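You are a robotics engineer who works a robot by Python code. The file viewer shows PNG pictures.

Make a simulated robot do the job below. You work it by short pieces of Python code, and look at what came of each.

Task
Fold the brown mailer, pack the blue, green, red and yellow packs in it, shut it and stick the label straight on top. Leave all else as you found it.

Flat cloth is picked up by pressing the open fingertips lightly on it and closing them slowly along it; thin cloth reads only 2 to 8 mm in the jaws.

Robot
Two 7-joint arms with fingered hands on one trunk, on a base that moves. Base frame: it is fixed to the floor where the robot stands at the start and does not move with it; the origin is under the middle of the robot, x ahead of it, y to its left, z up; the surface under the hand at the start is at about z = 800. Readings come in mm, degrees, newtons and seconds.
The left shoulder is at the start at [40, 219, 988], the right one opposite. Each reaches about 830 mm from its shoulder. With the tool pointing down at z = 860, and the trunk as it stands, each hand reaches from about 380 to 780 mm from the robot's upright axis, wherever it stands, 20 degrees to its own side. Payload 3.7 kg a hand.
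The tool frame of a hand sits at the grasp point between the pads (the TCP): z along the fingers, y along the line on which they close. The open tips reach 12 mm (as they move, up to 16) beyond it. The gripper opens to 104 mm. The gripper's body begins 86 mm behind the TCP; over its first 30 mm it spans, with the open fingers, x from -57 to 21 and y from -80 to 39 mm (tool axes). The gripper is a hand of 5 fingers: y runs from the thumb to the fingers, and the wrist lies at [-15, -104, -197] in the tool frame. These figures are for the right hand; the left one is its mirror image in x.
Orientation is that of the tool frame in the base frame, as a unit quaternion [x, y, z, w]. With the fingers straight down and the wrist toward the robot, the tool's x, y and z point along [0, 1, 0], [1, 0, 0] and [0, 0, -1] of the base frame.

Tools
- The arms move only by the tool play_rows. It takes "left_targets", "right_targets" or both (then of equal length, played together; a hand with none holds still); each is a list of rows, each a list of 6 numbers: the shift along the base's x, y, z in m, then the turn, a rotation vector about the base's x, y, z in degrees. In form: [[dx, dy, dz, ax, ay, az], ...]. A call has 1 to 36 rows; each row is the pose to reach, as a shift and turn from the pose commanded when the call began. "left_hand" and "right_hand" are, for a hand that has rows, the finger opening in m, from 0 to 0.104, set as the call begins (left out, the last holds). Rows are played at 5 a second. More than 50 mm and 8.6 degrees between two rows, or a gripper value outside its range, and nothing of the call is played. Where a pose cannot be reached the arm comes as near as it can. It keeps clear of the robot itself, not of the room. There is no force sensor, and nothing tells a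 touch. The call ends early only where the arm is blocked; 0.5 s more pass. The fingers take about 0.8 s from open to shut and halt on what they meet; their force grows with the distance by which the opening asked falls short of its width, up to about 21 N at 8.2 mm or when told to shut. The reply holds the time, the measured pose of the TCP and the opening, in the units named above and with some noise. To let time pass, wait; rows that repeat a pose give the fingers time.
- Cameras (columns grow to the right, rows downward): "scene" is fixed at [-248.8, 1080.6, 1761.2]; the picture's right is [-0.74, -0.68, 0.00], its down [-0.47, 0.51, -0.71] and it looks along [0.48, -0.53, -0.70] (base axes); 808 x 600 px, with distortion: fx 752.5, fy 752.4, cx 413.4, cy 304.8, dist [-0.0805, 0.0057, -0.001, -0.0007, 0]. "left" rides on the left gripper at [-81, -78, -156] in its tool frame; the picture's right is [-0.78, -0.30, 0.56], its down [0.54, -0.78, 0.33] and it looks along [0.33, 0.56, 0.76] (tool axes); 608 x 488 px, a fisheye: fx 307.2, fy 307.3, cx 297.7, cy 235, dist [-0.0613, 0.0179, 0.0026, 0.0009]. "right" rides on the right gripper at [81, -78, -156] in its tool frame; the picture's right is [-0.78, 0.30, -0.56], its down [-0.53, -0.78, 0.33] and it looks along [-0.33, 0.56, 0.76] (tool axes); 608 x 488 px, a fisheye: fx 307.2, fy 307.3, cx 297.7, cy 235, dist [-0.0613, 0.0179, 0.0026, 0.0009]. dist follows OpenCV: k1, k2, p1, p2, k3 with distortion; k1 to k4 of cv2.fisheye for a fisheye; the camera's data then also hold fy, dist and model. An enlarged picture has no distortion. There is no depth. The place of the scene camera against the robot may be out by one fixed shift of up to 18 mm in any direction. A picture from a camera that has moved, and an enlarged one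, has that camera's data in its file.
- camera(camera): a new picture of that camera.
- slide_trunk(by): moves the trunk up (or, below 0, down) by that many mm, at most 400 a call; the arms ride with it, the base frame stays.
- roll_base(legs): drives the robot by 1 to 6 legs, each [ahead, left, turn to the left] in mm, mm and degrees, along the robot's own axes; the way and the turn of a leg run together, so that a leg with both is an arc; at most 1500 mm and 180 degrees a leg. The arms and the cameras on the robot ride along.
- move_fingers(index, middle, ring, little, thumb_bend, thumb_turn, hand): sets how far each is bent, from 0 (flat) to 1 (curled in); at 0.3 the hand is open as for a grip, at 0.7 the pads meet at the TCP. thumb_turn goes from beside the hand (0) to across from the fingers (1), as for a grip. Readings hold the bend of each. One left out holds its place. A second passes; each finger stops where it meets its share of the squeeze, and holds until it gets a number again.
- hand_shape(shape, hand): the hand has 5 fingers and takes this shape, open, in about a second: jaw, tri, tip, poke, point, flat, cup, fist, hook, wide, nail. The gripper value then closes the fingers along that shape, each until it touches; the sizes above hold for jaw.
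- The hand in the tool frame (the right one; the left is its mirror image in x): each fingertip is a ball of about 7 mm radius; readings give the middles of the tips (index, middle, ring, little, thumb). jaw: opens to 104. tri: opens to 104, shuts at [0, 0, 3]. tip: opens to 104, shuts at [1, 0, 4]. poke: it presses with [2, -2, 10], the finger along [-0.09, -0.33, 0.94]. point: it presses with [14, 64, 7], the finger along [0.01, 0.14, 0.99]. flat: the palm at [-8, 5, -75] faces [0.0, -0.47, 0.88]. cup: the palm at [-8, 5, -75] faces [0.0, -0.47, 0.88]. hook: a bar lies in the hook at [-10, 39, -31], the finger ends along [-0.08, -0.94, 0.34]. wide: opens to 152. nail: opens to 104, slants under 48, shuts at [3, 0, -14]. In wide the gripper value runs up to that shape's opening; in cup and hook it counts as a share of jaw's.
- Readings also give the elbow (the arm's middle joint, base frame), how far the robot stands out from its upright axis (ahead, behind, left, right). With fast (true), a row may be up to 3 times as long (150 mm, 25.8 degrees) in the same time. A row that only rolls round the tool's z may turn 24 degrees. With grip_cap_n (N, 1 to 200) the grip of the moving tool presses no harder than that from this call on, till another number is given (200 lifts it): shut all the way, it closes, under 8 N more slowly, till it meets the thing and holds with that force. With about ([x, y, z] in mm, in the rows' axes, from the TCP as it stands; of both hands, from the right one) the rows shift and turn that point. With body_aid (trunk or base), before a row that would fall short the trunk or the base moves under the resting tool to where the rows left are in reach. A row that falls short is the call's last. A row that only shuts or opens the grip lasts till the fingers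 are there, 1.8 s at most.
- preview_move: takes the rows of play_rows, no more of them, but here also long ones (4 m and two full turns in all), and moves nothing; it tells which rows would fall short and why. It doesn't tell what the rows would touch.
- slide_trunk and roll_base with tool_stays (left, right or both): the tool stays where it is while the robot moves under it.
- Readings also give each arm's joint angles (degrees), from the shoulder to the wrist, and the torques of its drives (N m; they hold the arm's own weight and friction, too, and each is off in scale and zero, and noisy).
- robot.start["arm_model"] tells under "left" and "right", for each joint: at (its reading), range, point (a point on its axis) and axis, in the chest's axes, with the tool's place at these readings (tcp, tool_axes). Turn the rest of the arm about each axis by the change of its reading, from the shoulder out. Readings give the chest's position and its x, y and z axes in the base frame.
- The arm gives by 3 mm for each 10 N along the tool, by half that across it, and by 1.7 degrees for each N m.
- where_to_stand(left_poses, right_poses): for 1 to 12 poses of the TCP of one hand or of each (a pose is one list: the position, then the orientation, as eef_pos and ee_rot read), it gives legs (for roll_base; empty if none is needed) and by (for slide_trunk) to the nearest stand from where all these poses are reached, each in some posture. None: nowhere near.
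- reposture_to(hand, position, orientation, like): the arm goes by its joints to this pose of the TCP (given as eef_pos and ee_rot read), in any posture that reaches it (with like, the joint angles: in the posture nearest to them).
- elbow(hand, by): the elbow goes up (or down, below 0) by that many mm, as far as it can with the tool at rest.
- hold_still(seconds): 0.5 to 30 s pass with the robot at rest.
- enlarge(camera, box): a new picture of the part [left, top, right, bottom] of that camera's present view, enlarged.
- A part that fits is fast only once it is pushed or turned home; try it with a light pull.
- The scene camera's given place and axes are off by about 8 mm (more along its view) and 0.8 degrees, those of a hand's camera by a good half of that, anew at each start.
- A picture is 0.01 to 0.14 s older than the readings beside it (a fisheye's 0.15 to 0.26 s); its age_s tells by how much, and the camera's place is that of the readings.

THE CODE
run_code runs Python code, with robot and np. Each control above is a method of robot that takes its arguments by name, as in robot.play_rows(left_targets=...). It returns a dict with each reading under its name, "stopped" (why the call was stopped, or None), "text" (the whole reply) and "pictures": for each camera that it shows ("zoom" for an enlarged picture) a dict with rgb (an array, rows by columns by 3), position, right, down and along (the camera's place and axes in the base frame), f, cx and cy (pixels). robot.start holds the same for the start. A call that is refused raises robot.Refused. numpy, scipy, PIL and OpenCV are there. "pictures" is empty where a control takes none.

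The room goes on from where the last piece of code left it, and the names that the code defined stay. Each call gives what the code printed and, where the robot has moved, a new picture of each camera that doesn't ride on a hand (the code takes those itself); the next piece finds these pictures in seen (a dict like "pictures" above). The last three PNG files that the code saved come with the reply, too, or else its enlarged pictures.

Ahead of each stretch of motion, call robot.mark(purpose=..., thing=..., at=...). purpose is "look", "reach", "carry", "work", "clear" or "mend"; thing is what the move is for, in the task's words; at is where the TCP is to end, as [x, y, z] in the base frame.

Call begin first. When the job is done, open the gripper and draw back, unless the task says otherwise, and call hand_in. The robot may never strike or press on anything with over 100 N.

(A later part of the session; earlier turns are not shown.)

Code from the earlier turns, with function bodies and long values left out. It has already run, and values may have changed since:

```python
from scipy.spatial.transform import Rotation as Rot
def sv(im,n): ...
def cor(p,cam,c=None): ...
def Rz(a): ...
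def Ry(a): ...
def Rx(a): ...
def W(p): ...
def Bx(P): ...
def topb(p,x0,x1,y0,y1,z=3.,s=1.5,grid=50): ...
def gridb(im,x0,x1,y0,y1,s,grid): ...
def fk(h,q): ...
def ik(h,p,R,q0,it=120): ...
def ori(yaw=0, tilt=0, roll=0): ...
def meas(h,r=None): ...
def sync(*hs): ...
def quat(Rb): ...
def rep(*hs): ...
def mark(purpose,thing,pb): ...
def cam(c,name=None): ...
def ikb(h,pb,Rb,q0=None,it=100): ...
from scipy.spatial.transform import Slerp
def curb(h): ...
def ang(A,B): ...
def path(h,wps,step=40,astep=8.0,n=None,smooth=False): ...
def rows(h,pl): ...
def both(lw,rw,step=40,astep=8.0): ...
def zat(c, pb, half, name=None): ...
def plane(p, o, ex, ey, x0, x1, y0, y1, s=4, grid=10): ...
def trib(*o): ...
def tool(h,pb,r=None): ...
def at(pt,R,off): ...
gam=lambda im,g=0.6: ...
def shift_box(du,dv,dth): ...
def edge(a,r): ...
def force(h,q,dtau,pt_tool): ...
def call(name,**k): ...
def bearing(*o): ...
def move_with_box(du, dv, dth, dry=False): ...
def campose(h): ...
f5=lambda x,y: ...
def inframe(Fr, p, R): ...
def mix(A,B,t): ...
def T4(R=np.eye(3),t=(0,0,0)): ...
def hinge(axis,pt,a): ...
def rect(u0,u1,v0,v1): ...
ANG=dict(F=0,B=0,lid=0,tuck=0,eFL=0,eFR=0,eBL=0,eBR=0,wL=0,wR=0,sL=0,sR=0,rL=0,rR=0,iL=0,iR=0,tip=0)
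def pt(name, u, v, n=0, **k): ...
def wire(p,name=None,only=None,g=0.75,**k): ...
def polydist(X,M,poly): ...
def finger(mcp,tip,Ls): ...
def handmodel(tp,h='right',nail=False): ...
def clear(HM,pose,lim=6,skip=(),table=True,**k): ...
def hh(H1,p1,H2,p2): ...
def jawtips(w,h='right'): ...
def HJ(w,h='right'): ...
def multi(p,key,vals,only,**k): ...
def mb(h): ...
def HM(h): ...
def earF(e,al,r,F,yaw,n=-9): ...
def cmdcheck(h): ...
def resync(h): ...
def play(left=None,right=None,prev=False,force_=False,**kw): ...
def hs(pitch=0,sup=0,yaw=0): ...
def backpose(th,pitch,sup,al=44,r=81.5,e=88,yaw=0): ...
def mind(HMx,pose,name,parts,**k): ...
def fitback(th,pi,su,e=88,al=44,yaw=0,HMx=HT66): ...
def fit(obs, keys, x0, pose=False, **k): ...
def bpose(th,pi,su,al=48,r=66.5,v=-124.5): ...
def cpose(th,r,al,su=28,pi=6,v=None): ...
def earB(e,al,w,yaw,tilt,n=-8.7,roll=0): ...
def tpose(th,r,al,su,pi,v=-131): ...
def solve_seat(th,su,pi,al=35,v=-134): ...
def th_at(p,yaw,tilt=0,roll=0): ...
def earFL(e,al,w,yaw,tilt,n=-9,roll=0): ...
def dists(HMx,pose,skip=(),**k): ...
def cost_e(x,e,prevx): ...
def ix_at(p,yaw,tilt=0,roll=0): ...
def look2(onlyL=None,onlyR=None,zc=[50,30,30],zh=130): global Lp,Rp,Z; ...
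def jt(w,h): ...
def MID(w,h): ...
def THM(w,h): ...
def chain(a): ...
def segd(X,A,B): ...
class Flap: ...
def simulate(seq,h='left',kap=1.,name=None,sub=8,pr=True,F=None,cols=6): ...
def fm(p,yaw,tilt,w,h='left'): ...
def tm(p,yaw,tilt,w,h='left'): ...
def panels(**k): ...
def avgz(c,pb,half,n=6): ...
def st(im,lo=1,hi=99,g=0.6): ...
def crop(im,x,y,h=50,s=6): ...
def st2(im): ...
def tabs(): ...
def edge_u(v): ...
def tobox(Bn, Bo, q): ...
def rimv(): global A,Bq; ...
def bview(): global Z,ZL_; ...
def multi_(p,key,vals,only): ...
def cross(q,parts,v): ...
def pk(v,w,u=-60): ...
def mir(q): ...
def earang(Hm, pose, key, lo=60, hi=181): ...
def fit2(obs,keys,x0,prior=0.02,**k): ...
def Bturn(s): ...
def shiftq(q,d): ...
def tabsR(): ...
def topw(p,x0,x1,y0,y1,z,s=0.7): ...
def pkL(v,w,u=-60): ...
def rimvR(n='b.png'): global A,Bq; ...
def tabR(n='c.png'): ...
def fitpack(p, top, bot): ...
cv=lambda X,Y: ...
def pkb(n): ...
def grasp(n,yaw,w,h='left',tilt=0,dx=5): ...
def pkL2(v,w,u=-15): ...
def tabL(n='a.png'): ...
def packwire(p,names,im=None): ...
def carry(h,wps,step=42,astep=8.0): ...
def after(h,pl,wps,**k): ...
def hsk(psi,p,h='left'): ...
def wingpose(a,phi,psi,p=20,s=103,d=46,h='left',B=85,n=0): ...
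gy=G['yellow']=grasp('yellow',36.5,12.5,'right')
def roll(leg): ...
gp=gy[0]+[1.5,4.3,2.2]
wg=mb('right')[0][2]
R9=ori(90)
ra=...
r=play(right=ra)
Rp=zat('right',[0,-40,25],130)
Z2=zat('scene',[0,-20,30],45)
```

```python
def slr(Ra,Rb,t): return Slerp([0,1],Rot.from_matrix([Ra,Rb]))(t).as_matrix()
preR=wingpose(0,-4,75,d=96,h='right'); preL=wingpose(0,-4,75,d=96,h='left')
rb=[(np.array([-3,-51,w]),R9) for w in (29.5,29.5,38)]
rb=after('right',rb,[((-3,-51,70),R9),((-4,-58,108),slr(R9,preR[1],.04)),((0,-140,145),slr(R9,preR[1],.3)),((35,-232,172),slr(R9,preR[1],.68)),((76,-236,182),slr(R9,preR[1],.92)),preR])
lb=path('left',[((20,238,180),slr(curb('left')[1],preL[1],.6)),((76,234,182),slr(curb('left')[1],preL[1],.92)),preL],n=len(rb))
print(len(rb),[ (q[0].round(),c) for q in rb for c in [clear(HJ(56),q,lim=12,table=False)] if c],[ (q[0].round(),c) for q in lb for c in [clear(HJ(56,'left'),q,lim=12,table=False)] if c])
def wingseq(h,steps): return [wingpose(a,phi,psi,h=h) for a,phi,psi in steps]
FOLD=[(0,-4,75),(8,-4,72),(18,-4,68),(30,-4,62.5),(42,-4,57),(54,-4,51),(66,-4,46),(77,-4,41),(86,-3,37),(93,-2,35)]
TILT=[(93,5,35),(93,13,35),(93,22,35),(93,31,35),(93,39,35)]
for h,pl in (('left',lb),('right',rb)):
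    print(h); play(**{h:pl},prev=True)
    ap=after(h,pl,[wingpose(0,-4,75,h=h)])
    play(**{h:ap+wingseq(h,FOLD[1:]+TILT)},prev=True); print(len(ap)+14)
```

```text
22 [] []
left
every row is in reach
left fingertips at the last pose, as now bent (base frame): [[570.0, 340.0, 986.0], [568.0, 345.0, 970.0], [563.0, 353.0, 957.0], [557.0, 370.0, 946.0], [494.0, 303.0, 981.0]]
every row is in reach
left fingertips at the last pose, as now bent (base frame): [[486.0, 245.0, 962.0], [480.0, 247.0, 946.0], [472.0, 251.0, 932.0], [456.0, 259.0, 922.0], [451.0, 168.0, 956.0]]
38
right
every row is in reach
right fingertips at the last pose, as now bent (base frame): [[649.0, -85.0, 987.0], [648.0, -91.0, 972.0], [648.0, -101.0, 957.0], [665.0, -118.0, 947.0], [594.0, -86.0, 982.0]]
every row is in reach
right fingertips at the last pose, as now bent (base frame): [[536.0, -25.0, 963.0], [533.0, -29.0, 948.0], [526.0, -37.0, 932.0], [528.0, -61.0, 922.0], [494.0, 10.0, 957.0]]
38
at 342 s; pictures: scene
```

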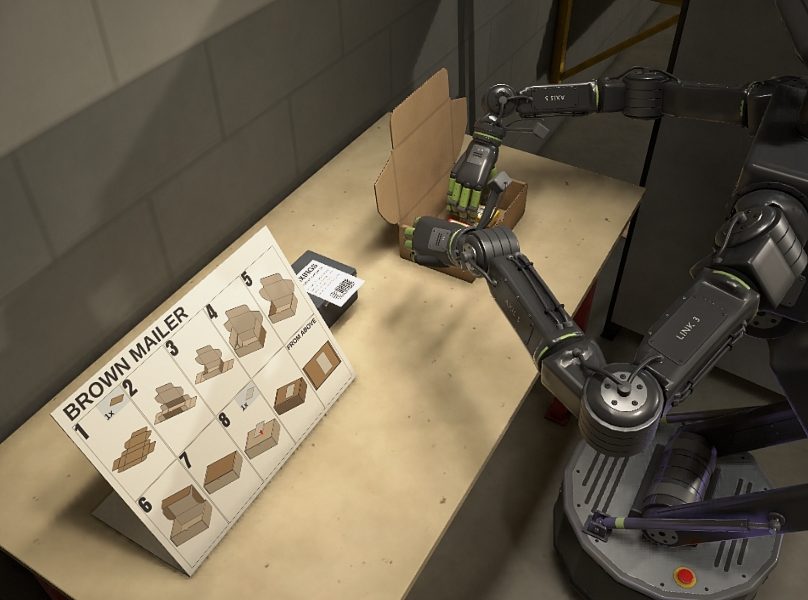

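```python
mark('reach','brown mailer: wings of the lid',wingpose(0,-4,75,h='right')[0])
r=play(left=lb,right=rb,lh=44,rh=56); print(r['stands out'])
Z2=zat('scene',[40,0,130],110); wire(Z2,'b.png',only=['floor','F','B','lid','tuck','wL','wR','sL','sR'])
Lp=cor(cam('left'),'left'); Rp=cor(cam('right'),'right'); on=['F','B','lid','tuck','wL','wR','sL','sR']
sv(np.hstack([wire(Lp,only=on),wire(Rp,only=on)]),'lr.png')
A=zat('left',[90,150,170],150); Bq=zat('right',[90,-150,170],150); sv(np.hstack([wire(A,only=on),wire(Bq,only=on)]),'a.png')
```

```text
t 346.8 stopped None
left [ 93.7 215.2 182.7]  err [1.  2.5 0.2] [ 0.3  0.  -0. ] w 44.4 jaw bend [0.53, 0.53, 0.53, 0.53, 0.53, 1.0]
   tips [[122.6, 216.9, 186.8], [121.3, 222.6, 170.8], [120.1, 232.5, 157.3], [116.9, 249.5, 147.7], [65.4, 205.1, 181.3]]
   q [51.8, 43.8, -41.2, 72.8, 99.1, -33.4, 35.3] tau [16.59, 5.09, 6.13, 3.93, 0.25, 0.97, 0.04] elbow [-348.  426.  200.]
right [  92.4 -213.4  182.9]  err [-0.3 -0.6  0.4] [ 0.1 -0.   0. ] w 56.9 jaw bend [0.49, 0.48, 0.49, 0.49, 0.48, 1.0]
   tips [[128.2, -216.8, 187.5], [126.4, -222.9, 171.5], [125.0, -231.6, 157.9], [120.4, -248.2, 147.1], [58.2, -202.0, 182.3]]
   q [83.2, 52.6, -98.0, 75.1, -9.7, 12.7, 173.6] tau [14.91, 0.93, 6.01, 0.09, 0.12, -0.21, -0.11] elbow [-332. -465.  310.]
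[729.0, 360.0, 505.0, 525.0]
at 347 s; pictures: scene, b.png, lr.png, a.png
```

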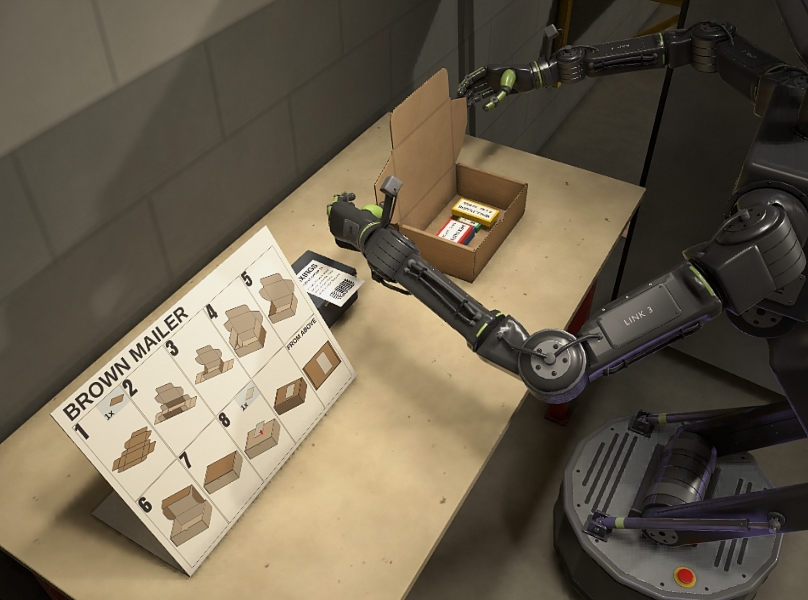

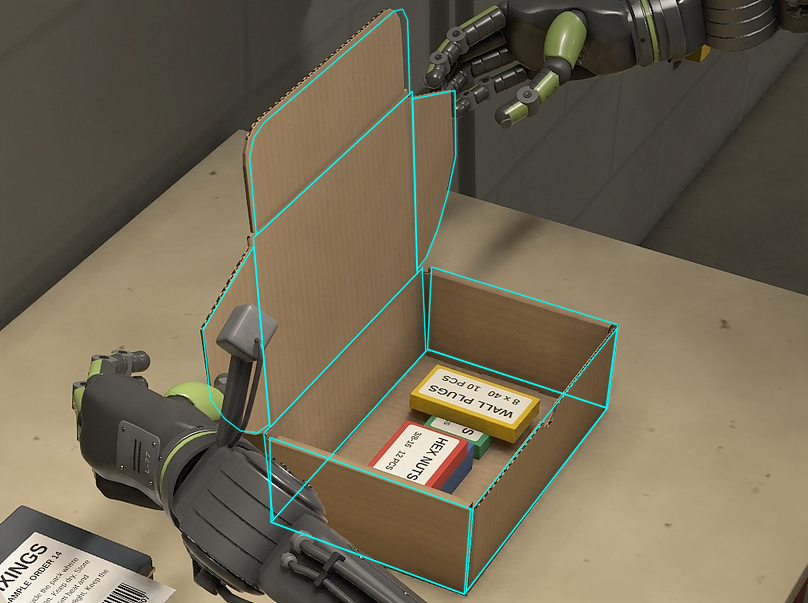

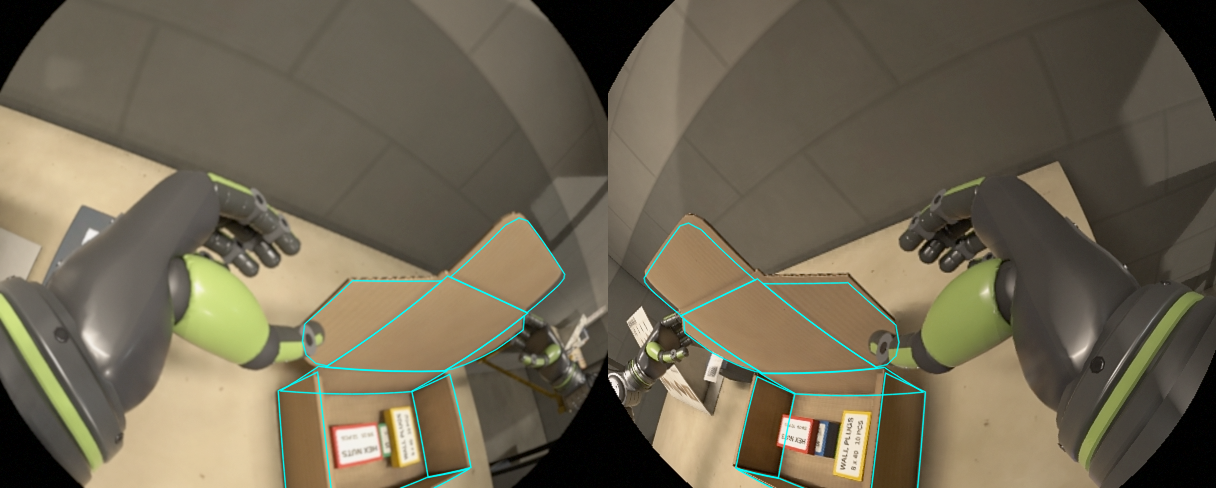

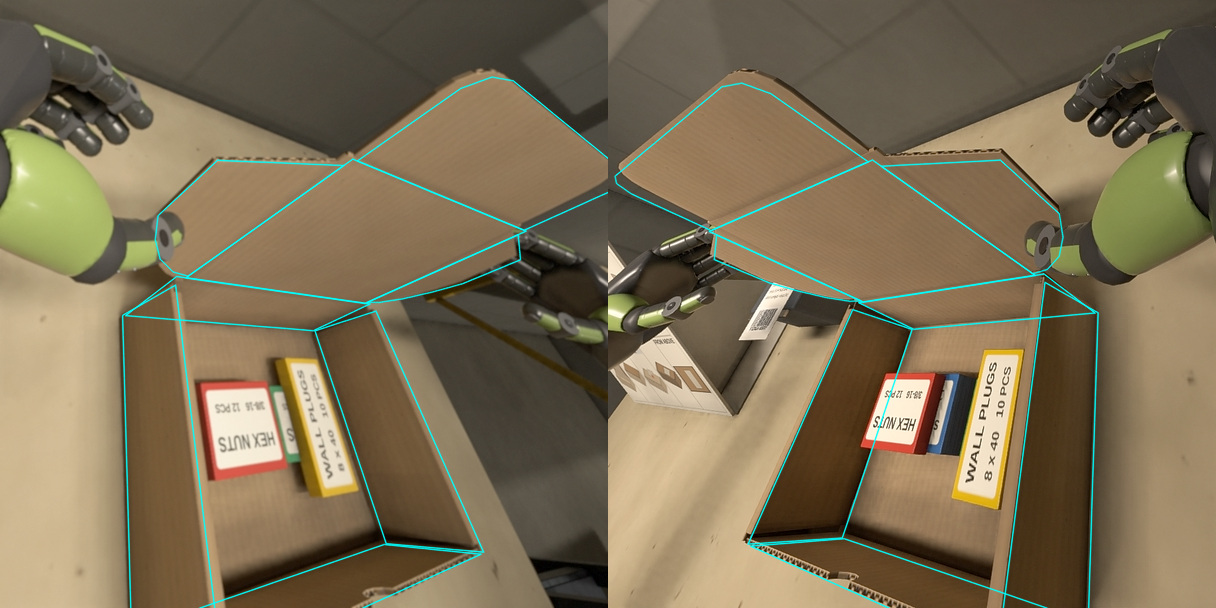

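```python
obs=[(A,'wL',280,183,216,158),(A,'lid',311,114,351,154),(A,'sL',81,125.5,123,316),(A,'sR',-81,-204,484,551),(A,'floor',78,-118,316,330),
(Bq,'wR',280,-183,397,152),(Bq,'lid',311,-114,266,151),(Bq,'sR',81,-125.5,490,311),(Bq,'sL',-81,204,137,539),(Bq,'floor',78,118,304,328),
(Z2,'wL',280,183,202,328),(Z2,'lid',311,114,250,236),(Z2,'lid',311,-114,410,91),(Z2,'wR',280,-183,454,91),(Z2,'sL',-81,125.5,464,594),(Z2,'sR',-81,-204,617,325)]
x=fit2(obs,['B','lid','wL','wR'],[85,1,0,0])
shift_box(*x[-3:]); ANG.update(B=x[0],lid=x[1]); print('phi',x[0]+x[1]-90)
def tuckpt(phi,t,r,v,n=-8.8,B=86): return pt('tuck',311+r,v,n,B=B,lid=phi+90-B,tuck=t)
def lidpt(phi,s,v,n=-8.5,B=86): return pt('lid',157+s,v,n,B=B,lid=phi+90-B)
OW2=66; HL66=HJ(OW2,'left')
print('one hand')
q=[30,20,-50,110,0,-70,90]
for phi,t,r_,tilt in ((39,-12,50,28),(39,0,50,28),(39,25,50,22),(39,50,50,16),(39,75,50,8),(39,102,48,0),(55,104,44,6),(72,104,34,16)):
    P=at(tuckpt(phi,t,r_,0),ori(-8,tilt),THM(OW2,'left')); k=ikb('left',*P,q); q=k[0]
    print(phi,t,P[0].round(),k,clear(HL66,P,lim=6,B=86,lid=phi+4,tuck=max(t,0),wL=89,wR=89))
print('two hands'); q=[30,20,-50,110,0,-70,90]; HL50=HJ(50,'left')
for phi,t,r_,tilt in ((39,0,52,40),(39,50,52,40),(39,102,50,40),(72,104,34,40)):
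    P=at(tuckpt(phi,t,r_,15),ori(-8,tilt),MID(50,'left')); k=ikb('left',*P,q); q=k[0]
    print(phi,t,P[0].round(),k,clear(HL50,P,lim=6,B=86,lid=phi+4,tuck=t,wL=89,wR=89))
```

```text
{'B': 83.1, 'lid': 3.6, 'wL': 1.9, 'wR': 0.1, 'du': 1.6, 'dv': -0.4, 'dth': -0.2} [ 0.9  0.2 -0.3  0.4 -0.4 -5.5 -0.7  1.3 -7.6  0.3 -1.6  2.   0.5  3.2
  0.3 -2.4  4.3  4.9  6.3  0.1 -0.4  0.2 -0.3  0.1 -0.4 -0.8 -1.5 -1.6
 -0.4 -0.6  0.6 -0.5  0.  -0.  -0. ]
{'c': array([489.19201796,  96.55650019, 800.        ]), 'th': np.float64(12.54587936883472)}
phi -3.375220053618605
one hand
39 -12 [  8.  -5. 269.] (array([ 83.,  20., -71., 103.,  26., -82.,  66.]), np.float64(0.0), np.float64(0.0), 33, array([-240.,  307.,  306.])) []
39 0 [ -2.  -5. 265.] (array([ 89.,  23., -79., 105.,  30., -80.,  74.]), np.float64(0.0), np.float64(0.0), 35, array([-242.,  318.,  336.])) ['tuck-th2 -4', 'tuck-th3 -2']
39 25 [-16.  -5. 246.] (array([ 94.,  23., -84., 105.,  38., -80.,  76.]), np.float64(0.0), np.float64(0.0), 35, array([-243.,  319.,  357.])) ['tuck-th3 -0']
39 50 [-24.  -5. 222.] (array([ 94.,  22., -86., 103.,  44., -79.,  76.]), np.float64(0.0), np.float64(0.0), 36, array([-242.,  316.,  360.])) ['tuck-th3 0']
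39 75 [-21.  -6. 195.] (array([ 94.,  20., -87.,  97.,  51., -77.,  72.]), np.float64(0.0), np.float64(0.0), 38, array([-239.,  306.,  356.])) ['tuck-th3 0']
39 102 [ -8.  -6. 169.] (array([ 92.,  17., -87.,  86.,  59., -76.,  64.]), np.float64(0.0), np.float64(0.0), 39, array([-234.,  289.,  348.])) ['lid-idx3 4', 'lid-mid3 5', 'tuck-th3 -0']
55 104 [-25.  -6. 136.] (array([ 85.,  20., -87.,  96.,  45., -77.,  72.]), np.float64(0.0), np.float64(0.0), 38, array([-239.,  305.,  312.])) ['lid-idx3 -2', 'lid-mid3 -1', 'lid-ring3 4', 'tuck-th3 0']
72 104 [-34.  -5. 107.] (array([ 73.,  22., -83., 105.,  24., -79.,  75.]), np.float64(0.0), np.float64(0.0), 36, array([-254.,  316.,  250.])) ['lid-idx3 1', 'lid-mid3 1', 'lid-ring3 5', 'tuck-th3 -0']
two hands
39 0 [-66.   8. 227.] (array([ 50.,  17., -55., 125.,  -8., -89.,  53.]), np.float64(0.0), np.float64(0.0), 19, array([-301.,  292.,  146.])) ['tuck-idx3 -2', 'tuck-mid3 0', 'tuck-ring3 3', 'tuck-lit3 4']
39 50 [-92.   8. 191.] (array([ 34.,  12., -49., 129., -19., -84.,  43.]), np.float64(0.0), np.float64(0.0), 15, array([-359.,  264.,   83.])) ['tuck-idx3 1', 'tuck-mid3 0', 'tuck-ring3 4']
39 102 [-79.   8. 148.] (array([ 27.,  12., -48., 124., -23., -75.,  44.]), np.float64(0.0), np.float64(0.0), 20, array([-389.,  267.,   64.])) ['tuck-idx3 3', 'tuck-mid3 0', 'tuck-ring3 2']
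72 104 [-101.    8.   76.] (array([ 16.,  15., -50., 121., -34., -64.,  51.]), np.float64(0.0), np.float64(0.0), 23, array([-446.,  279.,   42.])) ['tuck-idx2 4', 'tuck-idx3 3', 'tuck-mid2 2', 'tuck-mid3 0', 'tuck-ring2 1', 'tuck-ring3 0']
at 347 s; pictures: none, as the robot has not moved
```

```python
OFF={'left':np.array([-1,-2.5,0.]),'right':np.array([0.3,0.6,0])}
def wp(a,phi,psi,h,B=84,**k):
    P=wingpose(a,phi,psi,h=h,B=B,**k); return (P[0]+OFF[h],P[1])
la=[wp(0,-3.6,75,'left',d=d) for d in (80,62,50,46)]; ra=[wp(0,-3.6,75,'right',d=d) for d in (80,62,50,46)]
r=play(left=la,right=ra,lh=30,rh=30,quiet=True)
r=play(left=la[-1:],right=ra[-1:],lh=0,rh=0,grip_cap_n=8)
ANG.update(B=84,lid=2.4)
def lidview(c=[40,0,130]):
    global A,Bq,Z2
    on=['F','B','lid','tuck','wL','wR','sL','sR']
    Z2=zat('scene',c,110); wire(Z2,'b.png',only=on)
    A=zat('left',[60,100,130],170); Bq=zat('right',[60,-100,130],170); sv(np.hstack([wire(A,only=on),wire(Bq,only=on)]),'a.png')
lidview()
```

```text
t 350.8 stopped None
left [ 91.8 161.2 181.4]  err [-0.5  1.  -1. ] [ 0.5 -0.  -0.1] w 0.0 jaw bend [0.71, 0.71, 0.71, 0.71, 0.69, 1.0]
   tips [[97.8, 157.4, 186.3], [95.9, 162.9, 169.8], [94.3, 171.6, 155.5], [89.4, 188.4, 145.3], [84.0, 156.5, 180.6]]
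   q [54.5, 41.8, -48.3, 77.0, 89.2, -27.7, 48.1] tau [16.93, 3.13, 6.7, 3.12, 0.25, 1.09, 0.07] elbow [-336.  416.  205.]
right [  92.4 -162.2  181.6]  err [-1.3 -0.1 -0.8] [ 0.2 -0.1  0.1] w 1.3 jaw bend [0.71, 0.71, 0.71, 0.72, 0.68, 1.0]
   tips [[98.2, -159.0, 185.5], [96.2, -164.0, 168.8], [94.1, -173.2, 155.3], [88.3, -187.8, 144.3], [84.7, -157.9, 180.9]]
   q [86.2, 48.4, -102.6, 78.6, 0.0, 5.3, 166.7] tau [15.62, 0.26, 6.08, -0.42, 0.13, 0.1, 0.02] elbow [-312. -446.  314.]
at 351 s; pictures: scene, b.png, a.png
```

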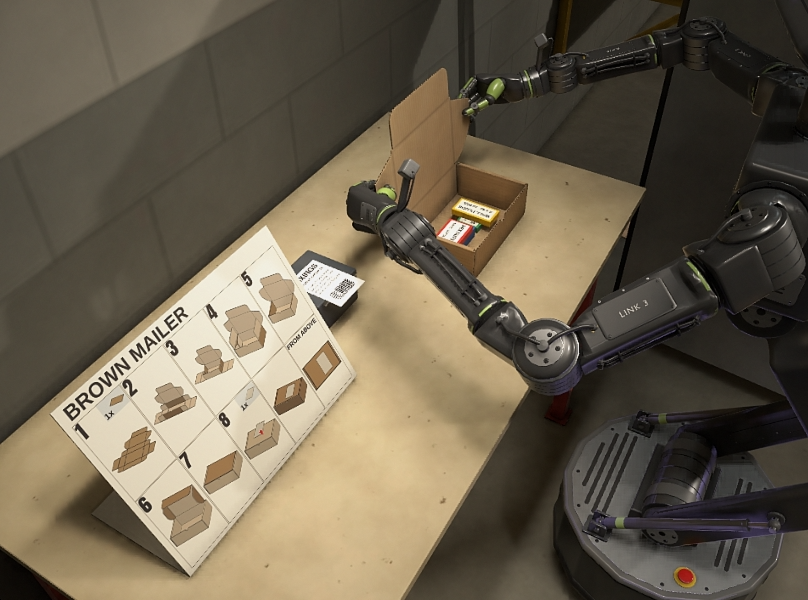

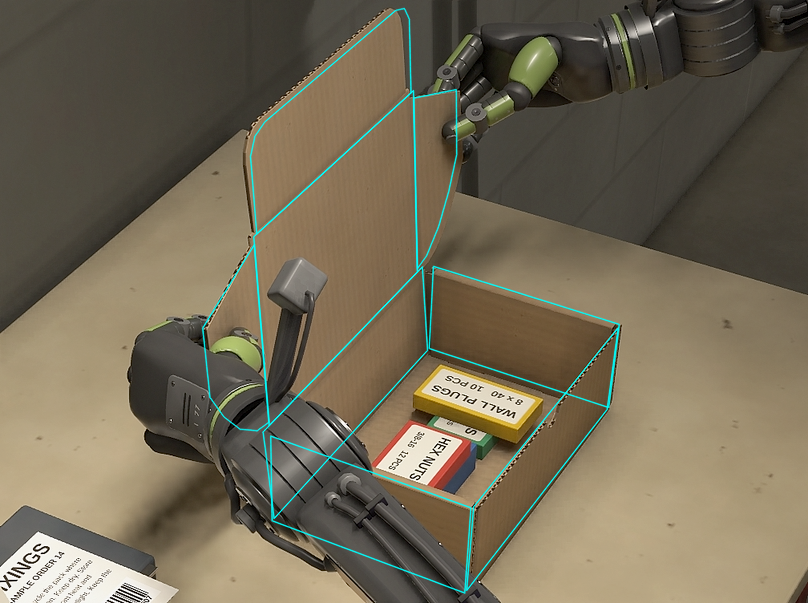

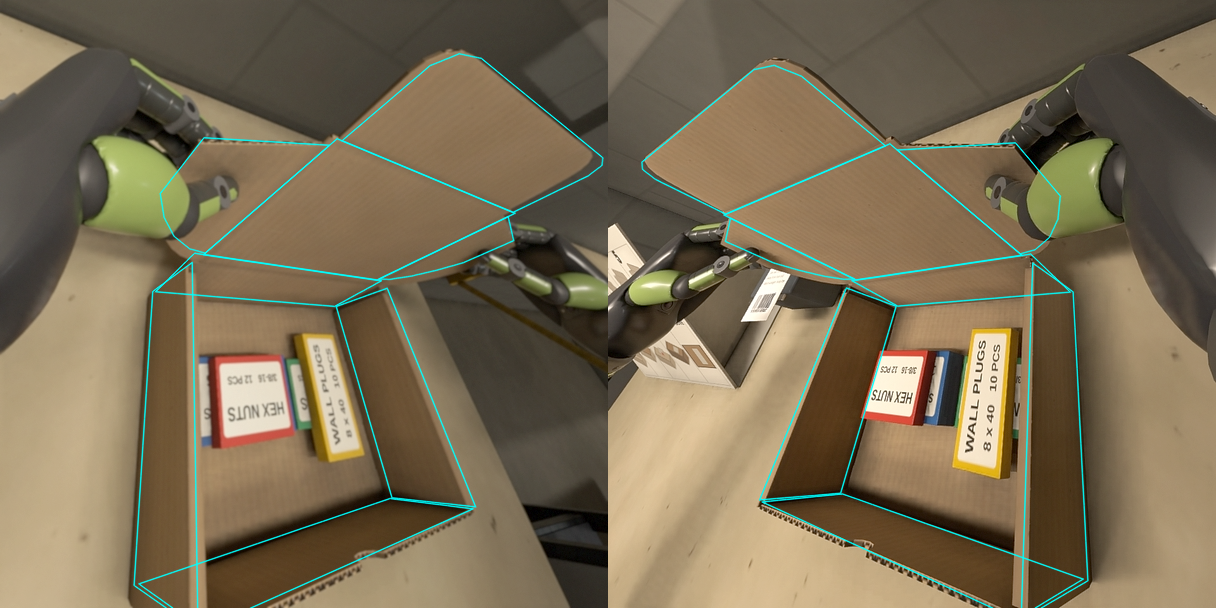

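```python
FOLD=[(7,-3.6,72.5),(17,-3.6,68),(29,-3.6,63),(41,-3.6,57.5),(53,-3.6,52),(65,-3.6,46.5),(76,-3.4,41.5),(86,-3,37.5),(93,-2.5,35)]
mark('work','brown mailer: wings of the lid',wp(*FOLD[-1],'right')[0])
r=play(left=[wp(*s,'left',d=45.5) for s in FOLD[:5]],right=[wp(*s,'right',d=45.5) for s in FOLD[:5]])
ANG.update(wL=53,wR=53); lidview()
```

```text
t 352.3 stopped None
left [ 55.8 144.7 184. ]  err [ 0.7  3.6 -0.7] [ 0.4 -0.2  0.4] w 1.2 jaw bend [0.7, 0.71, 0.71, 0.71, 0.69, 1.0]
   tips [[64.4, 143.8, 188.1], [59.0, 147.8, 172.9], [53.5, 155.5, 156.9], [42.8, 167.9, 148.2], [51.7, 137.4, 182.5]]
   q [38.4, 36.7, -35.8, 104.2, 15.8, -46.2, 113.2] tau [15.61, 0.69, 4.7, 5.7, -0.08, 1.89, 0.02] elbow [-370.  396.  140.]
right [  55.3 -148.7  185.5]  err [-1.  -5.7  0.8] [-0.5  0.1 -0.3] w 1.0 jaw bend [0.7, 0.71, 0.71, 0.72, 0.68, 1.0]
   tips [[63.1, -146.9, 189.8], [58.0, -152.0, 172.7], [51.9, -157.6, 160.2], [41.3, -171.0, 148.5], [50.0, -141.7, 184.8]]
   q [69.3, 50.8, -80.6, 105.0, 5.8, -42.3, 154.3] tau [12.63, -1.41, 5.03, 2.5, -0.46, 1.29, -0.09] elbow [-334. -454.  262.]
at 352 s; pictures: scene, b.png, a.png
```

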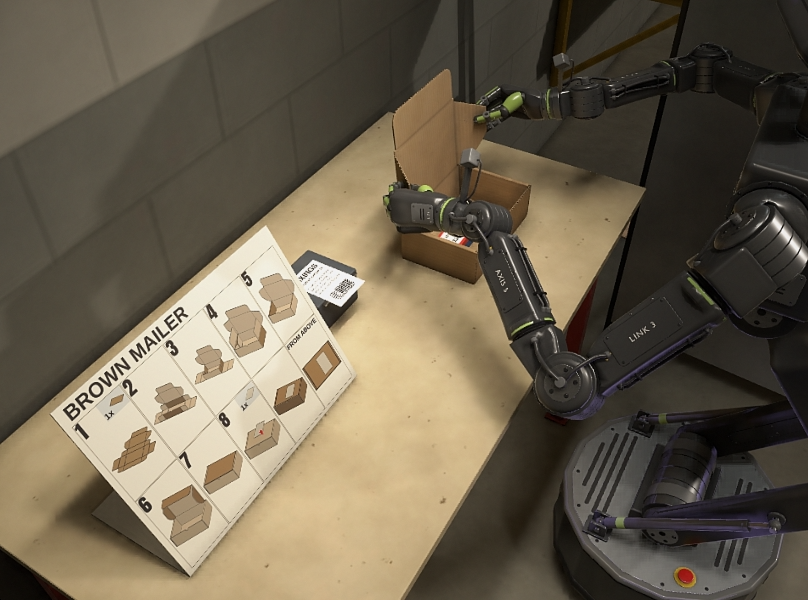

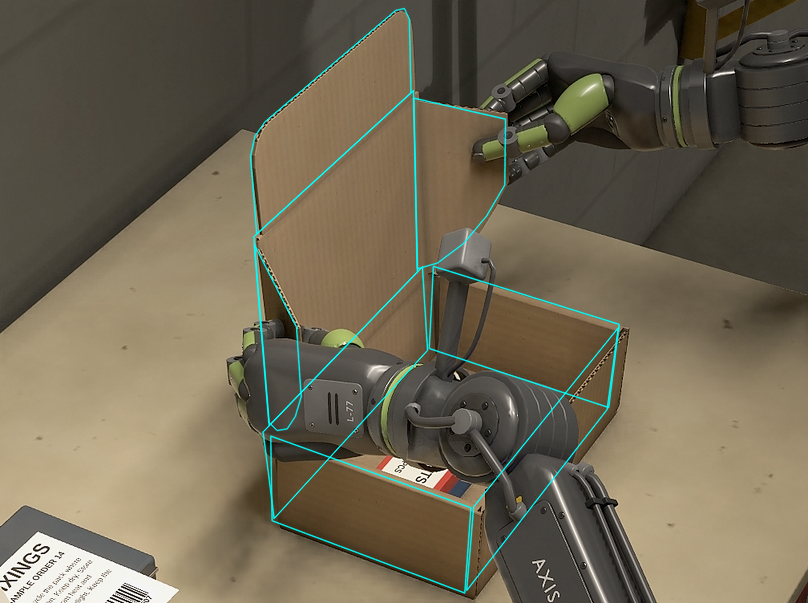

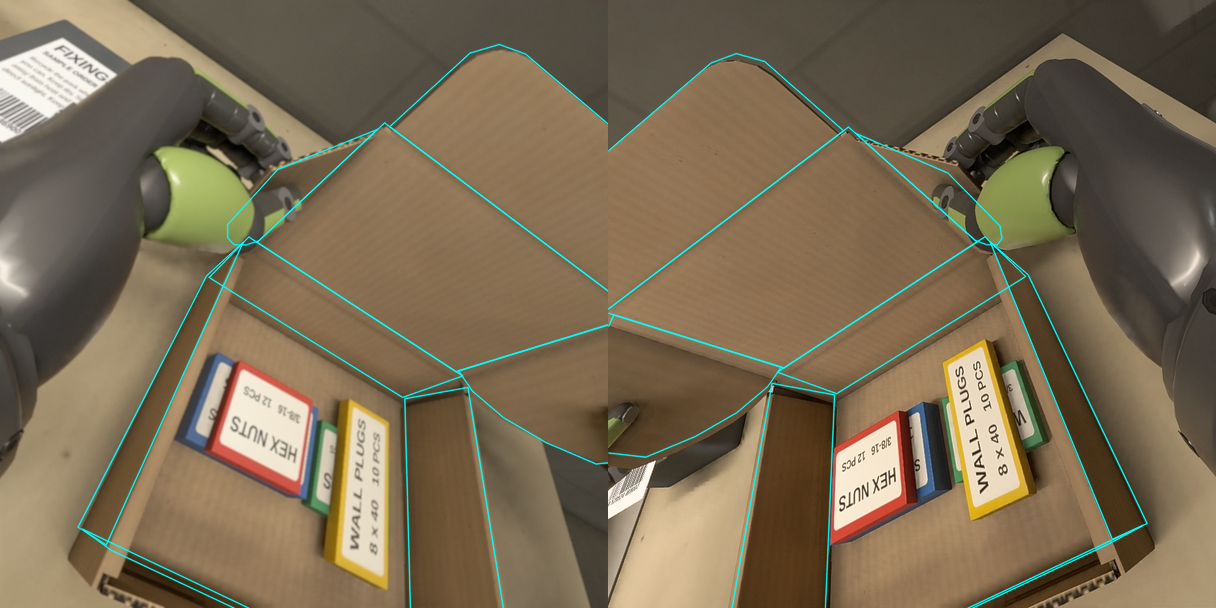

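```python
shift_box(-6,0,0)
OFF['right']=np.array([0.3,3.5,0]); OFF['left']=np.array([-1,-3,0.])
F2=[(65,-6,46.5),(76,-5,41.5),(86,-4,37.5),(94,-3,35),(95,-2.5,35)]
r=play(left=[wp(*s,'left',d=45.5) for s in F2],right=[wp(*s,'right',d=45.5) for s in F2])
ANG.update(wL=92,wR=92,lid=3.5); lidview()
```

```text
{'c': array([483.33528367,  95.25317233, 800.        ]), 'th': np.float64(12.54587936883472)}
t 353.8 stopped None
left [ 43.  118.9 184.8]  err [-0.5 10.3  0.3] [0.7 0.  1.7] w 0.6 jaw bend [0.67, 0.69, 0.71, 0.71, 0.69, 1.0]
   tips [[53.7, 122.1, 188.7], [48.4, 125.9, 173.4], [37.4, 128.6, 157.7], [23.4, 137.1, 149.1], [40.5, 109.3, 183.5]]
   q [34.7, 21.5, -36.6, 110.1, -13.2, -70.4, 124.4] tau [14.29, -5.68, -0.58, 7.42, 1.34, 3.21, -0.1] elbow [-357.  320.   99.]
right [  44.6 -114.8  186.4]  err [-0.2 -6.6  1.9] [-0.2 -0.  -1.5] w 0.0 jaw bend [0.66, 0.68, 0.71, 0.72, 0.68, 1.0]
   tips [[55.1, -118.2, 190.7], [49.4, -121.1, 174.1], [38.0, -122.7, 161.0], [24.8, -129.4, 151.3], [41.4, -103.8, 186.7]]
   q [56.9, 35.8, -67.3, 110.0, -5.1, -76.4, 152.3] tau [12.39, -5.14, 2.36, 4.31, 0.07, 2.64, -0.23] elbow [-302. -393.  196.]
at 354 s; pictures: scene, b.png, a.png
```

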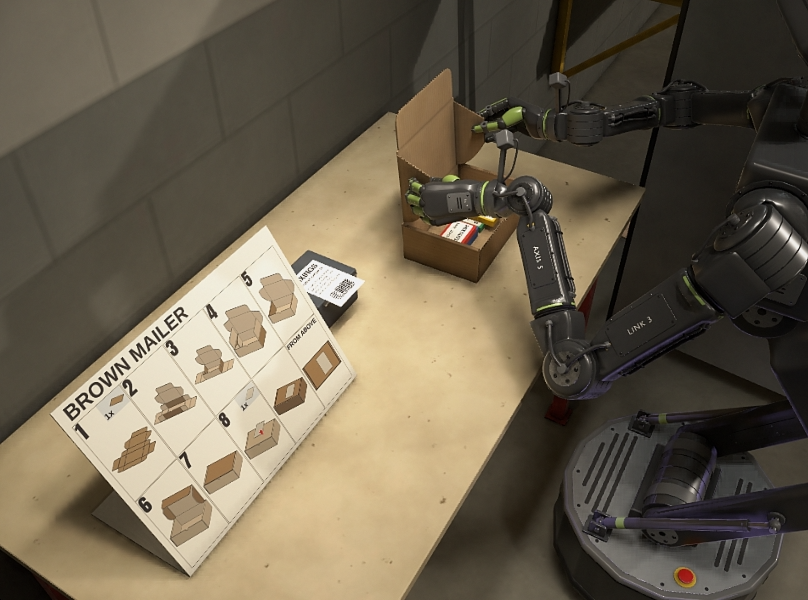

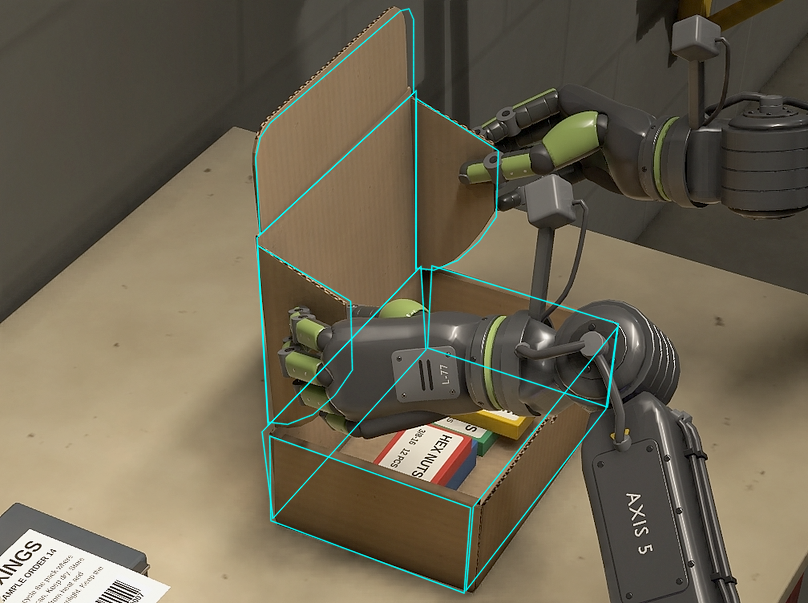

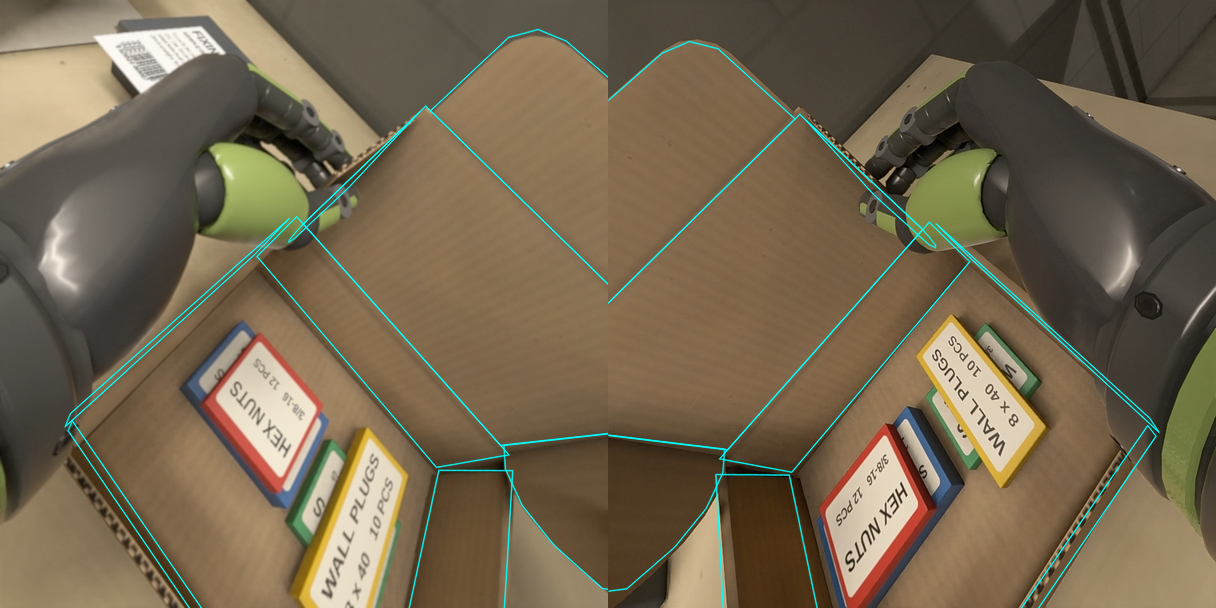

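```python
shift_box(-2,1,0)
OFF['left']=np.array([-0.5,-5.5,0.]); OFF['right']=np.array([0.3,3.5,0])
T1=[(95,2,34),(95,8,33),(95,14,33),(95,19,33)]
mark('work','brown mailer: lid',wp(95,39,33,'right')[0])
r=play(left=[wp(*s,'left',d=45.5) for s in T1],right=[wp(*s,'right',d=45.5) for s in T1])
ANG.update(wL=91,wR=91,lid=25); lidview()
Za=zat('scene',[60,118,90],30); Zc=zat('scene',[60,-118,90],30); sv(np.hstack([st(Za['rgb'],g=.7),st(Zc['rgb'],g=.7)]),'c.png')
```

```text
{'c': array([481.1658176 ,  95.79485209, 800.        ]), 'th': np.float64(12.54587936883472)}
t 355.1 stopped None
left [  7.8 113.6 167.4]  err [-0.5  7.6  5.2] [ 0.1 -1.   1.5] w 1.7 jaw bend [0.66, 0.67, 0.71, 0.71, 0.68, 1.0]
   tips [[18.5, 118.3, 171.9], [14.4, 120.6, 153.5], [2.4, 122.8, 140.1], [-11.8, 130.8, 131.2], [4.1, 103.5, 164.5]]
   q [28.4, 21.9, -38.4, 116.4, -20.2, -73.2, 128.1] tau [8.72, -3.16, -1.22, 5.03, 1.57, 1.76, -0.31] elbow [-376.  321.   80.]
right [   8.6 -114.5  166.7]  err [-0.6 -6.4  4.5] [-0.3 -0.6 -1.3] w 0.6 jaw bend [0.65, 0.68, 0.71, 0.72, 0.68, 1.0]
   tips [[20.3, -119.4, 171.6], [15.2, -120.2, 153.7], [1.9, -122.3, 141.2], [-11.3, -128.7, 131.5], [4.5, -102.9, 164.6]]
   q [49.6, 35.3, -65.8, 116.3, -12.5, -82.2, 152.6] tau [9.31, -2.85, 0.29, 4.4, 0.83, 2.21, -0.4] elbow [-322. -391.  168.]
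at 355 s; pictures: scene, b.png, a.png, c.png
```

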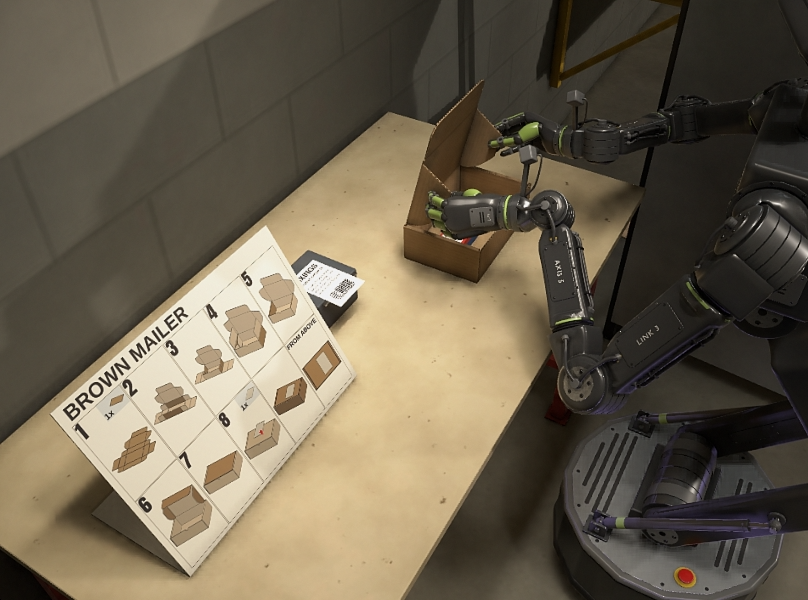

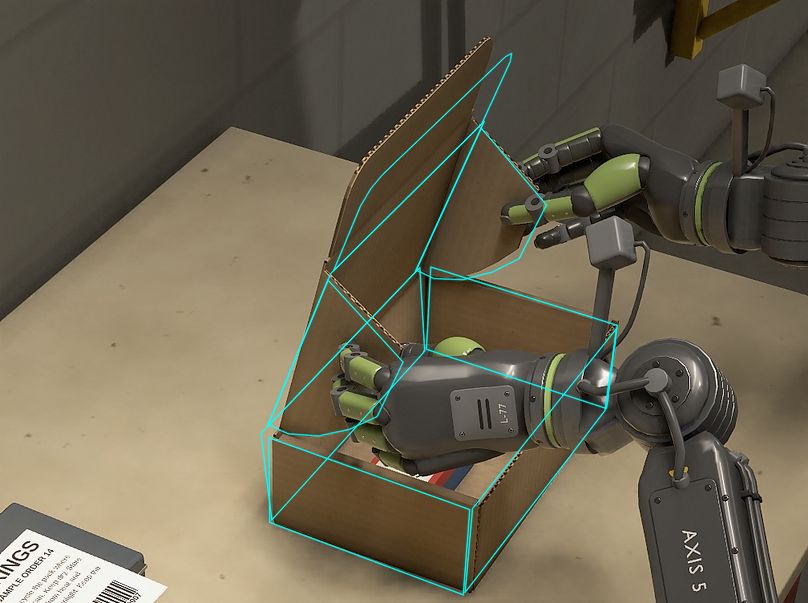

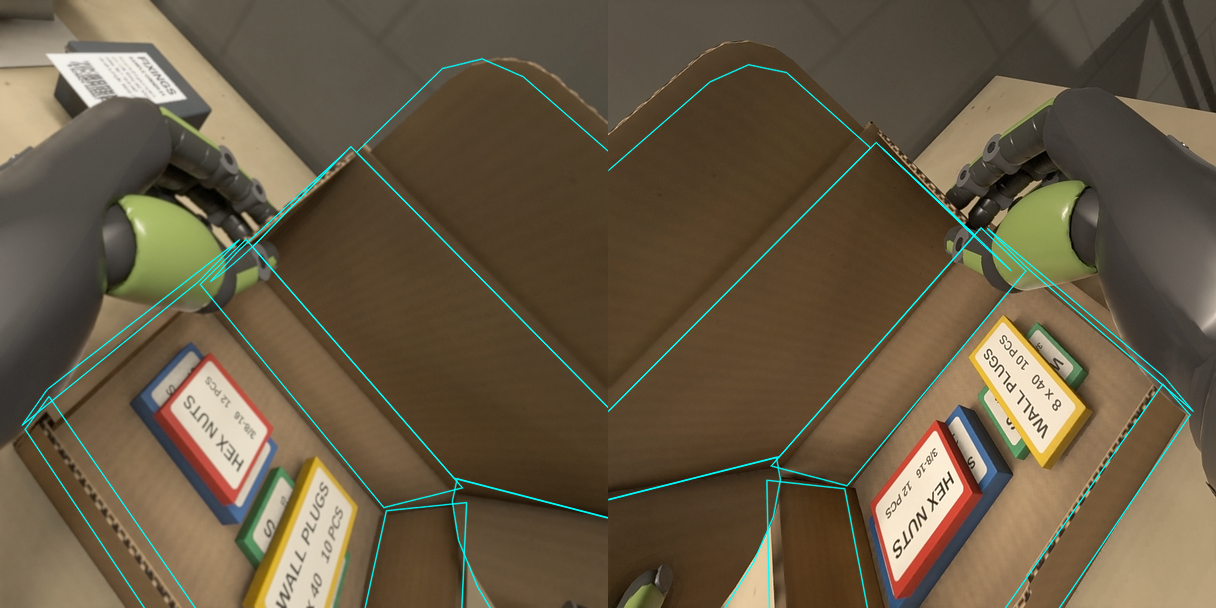

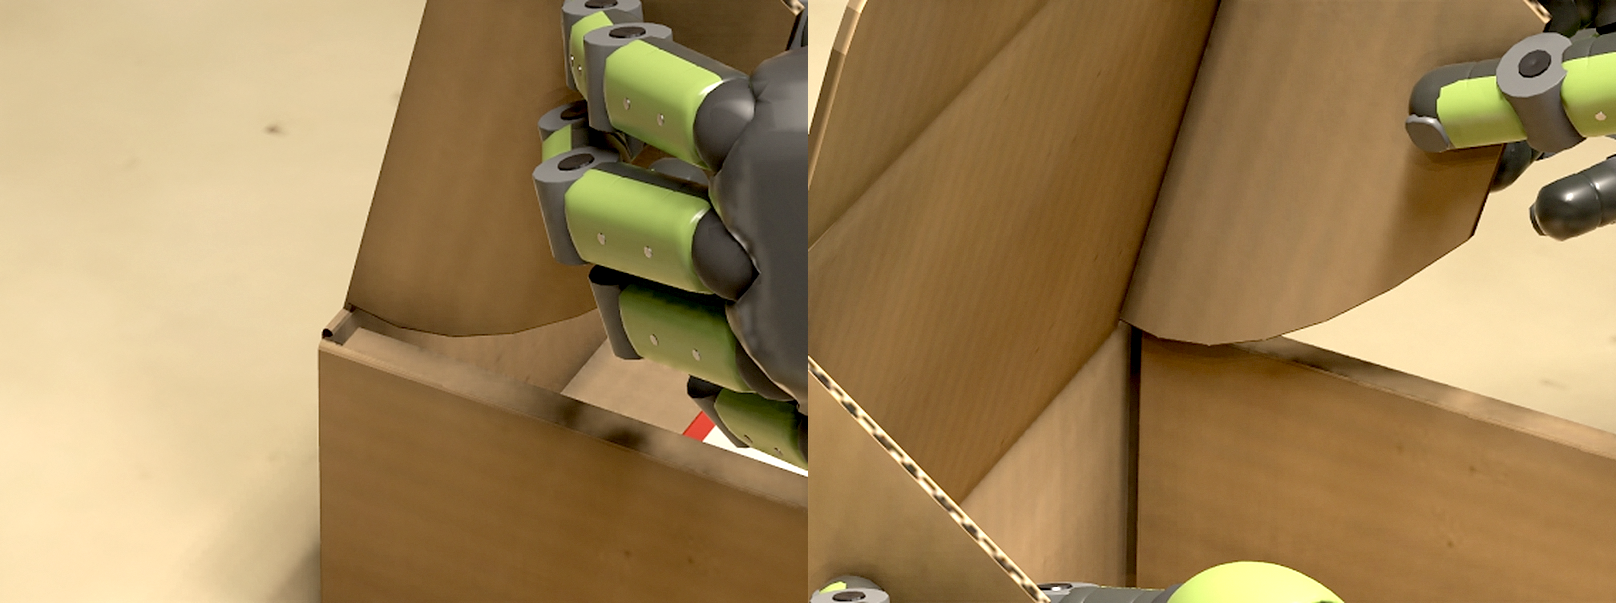

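```python
OFF['left']=np.array([-1,-4,1.5]); OFF['right']=np.array([0,2,1.5])
T2=[(95,25,33),(94,31,33),(93,36,34),(92,40,35)]
r=play(left=[wp(*s,'left',d=45.5) for s in T2],right=[wp(*s,'right',d=45.5) for s in T2])
ANG.update(wL=90,wR=90,lid=45,tuck=-8); lidview([10,0,120])
Za=zat('scene',[30,118,90],35); Zc=zat('scene',[30,-118,90],35); sv(np.hstack([st(Za['rgb'],g=.7),st(Zc['rgb'],g=.7)]),'c.png')
```

```text
t 356.4 stopped None
left [-18.2 115.  135.5]  err [-1.5  5.   4.7] [ 0.3 -0.6  1.4] w 2.1 jaw bend [0.67, 0.68, 0.71, 0.71, 0.68, 1.0]
   tips [[-8.1, 119.5, 140.2], [-12.6, 121.3, 123.3], [-23.5, 124.5, 108.3], [-37.4, 133.0, 99.5], [-21.6, 102.9, 133.6]]
   q [21.7, 24.9, -38.8, 119.2, -22.7, -68.8, 130.3] tau [8.62, -0.56, 0.49, 4.63, 0.75, 1.38, -0.2] elbow [-410.  333.   71.]
right [ -16.5 -116.2  134.1]  err [-0.7 -4.2  3.3] [-0.1 -0.5 -1.4] w 0.7 jaw bend [0.66, 0.69, 0.71, 0.72, 0.68, 1.0]
   tips [[-5.3, -120.9, 138.8], [-11.7, -120.5, 120.9], [-22.9, -124.1, 108.6], [-36.1, -130.9, 98.9], [-20.4, -103.5, 133.5]]
   q [42.0, 37.3, -64.7, 119.1, -17.6, -79.1, 153.3] tau [9.01, -0.04, 1.73, 3.78, 0.26, 1.38, -0.26] elbow [-346. -399.  145.]
at 356 s; pictures: scene, b.png, a.png, c.png
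```

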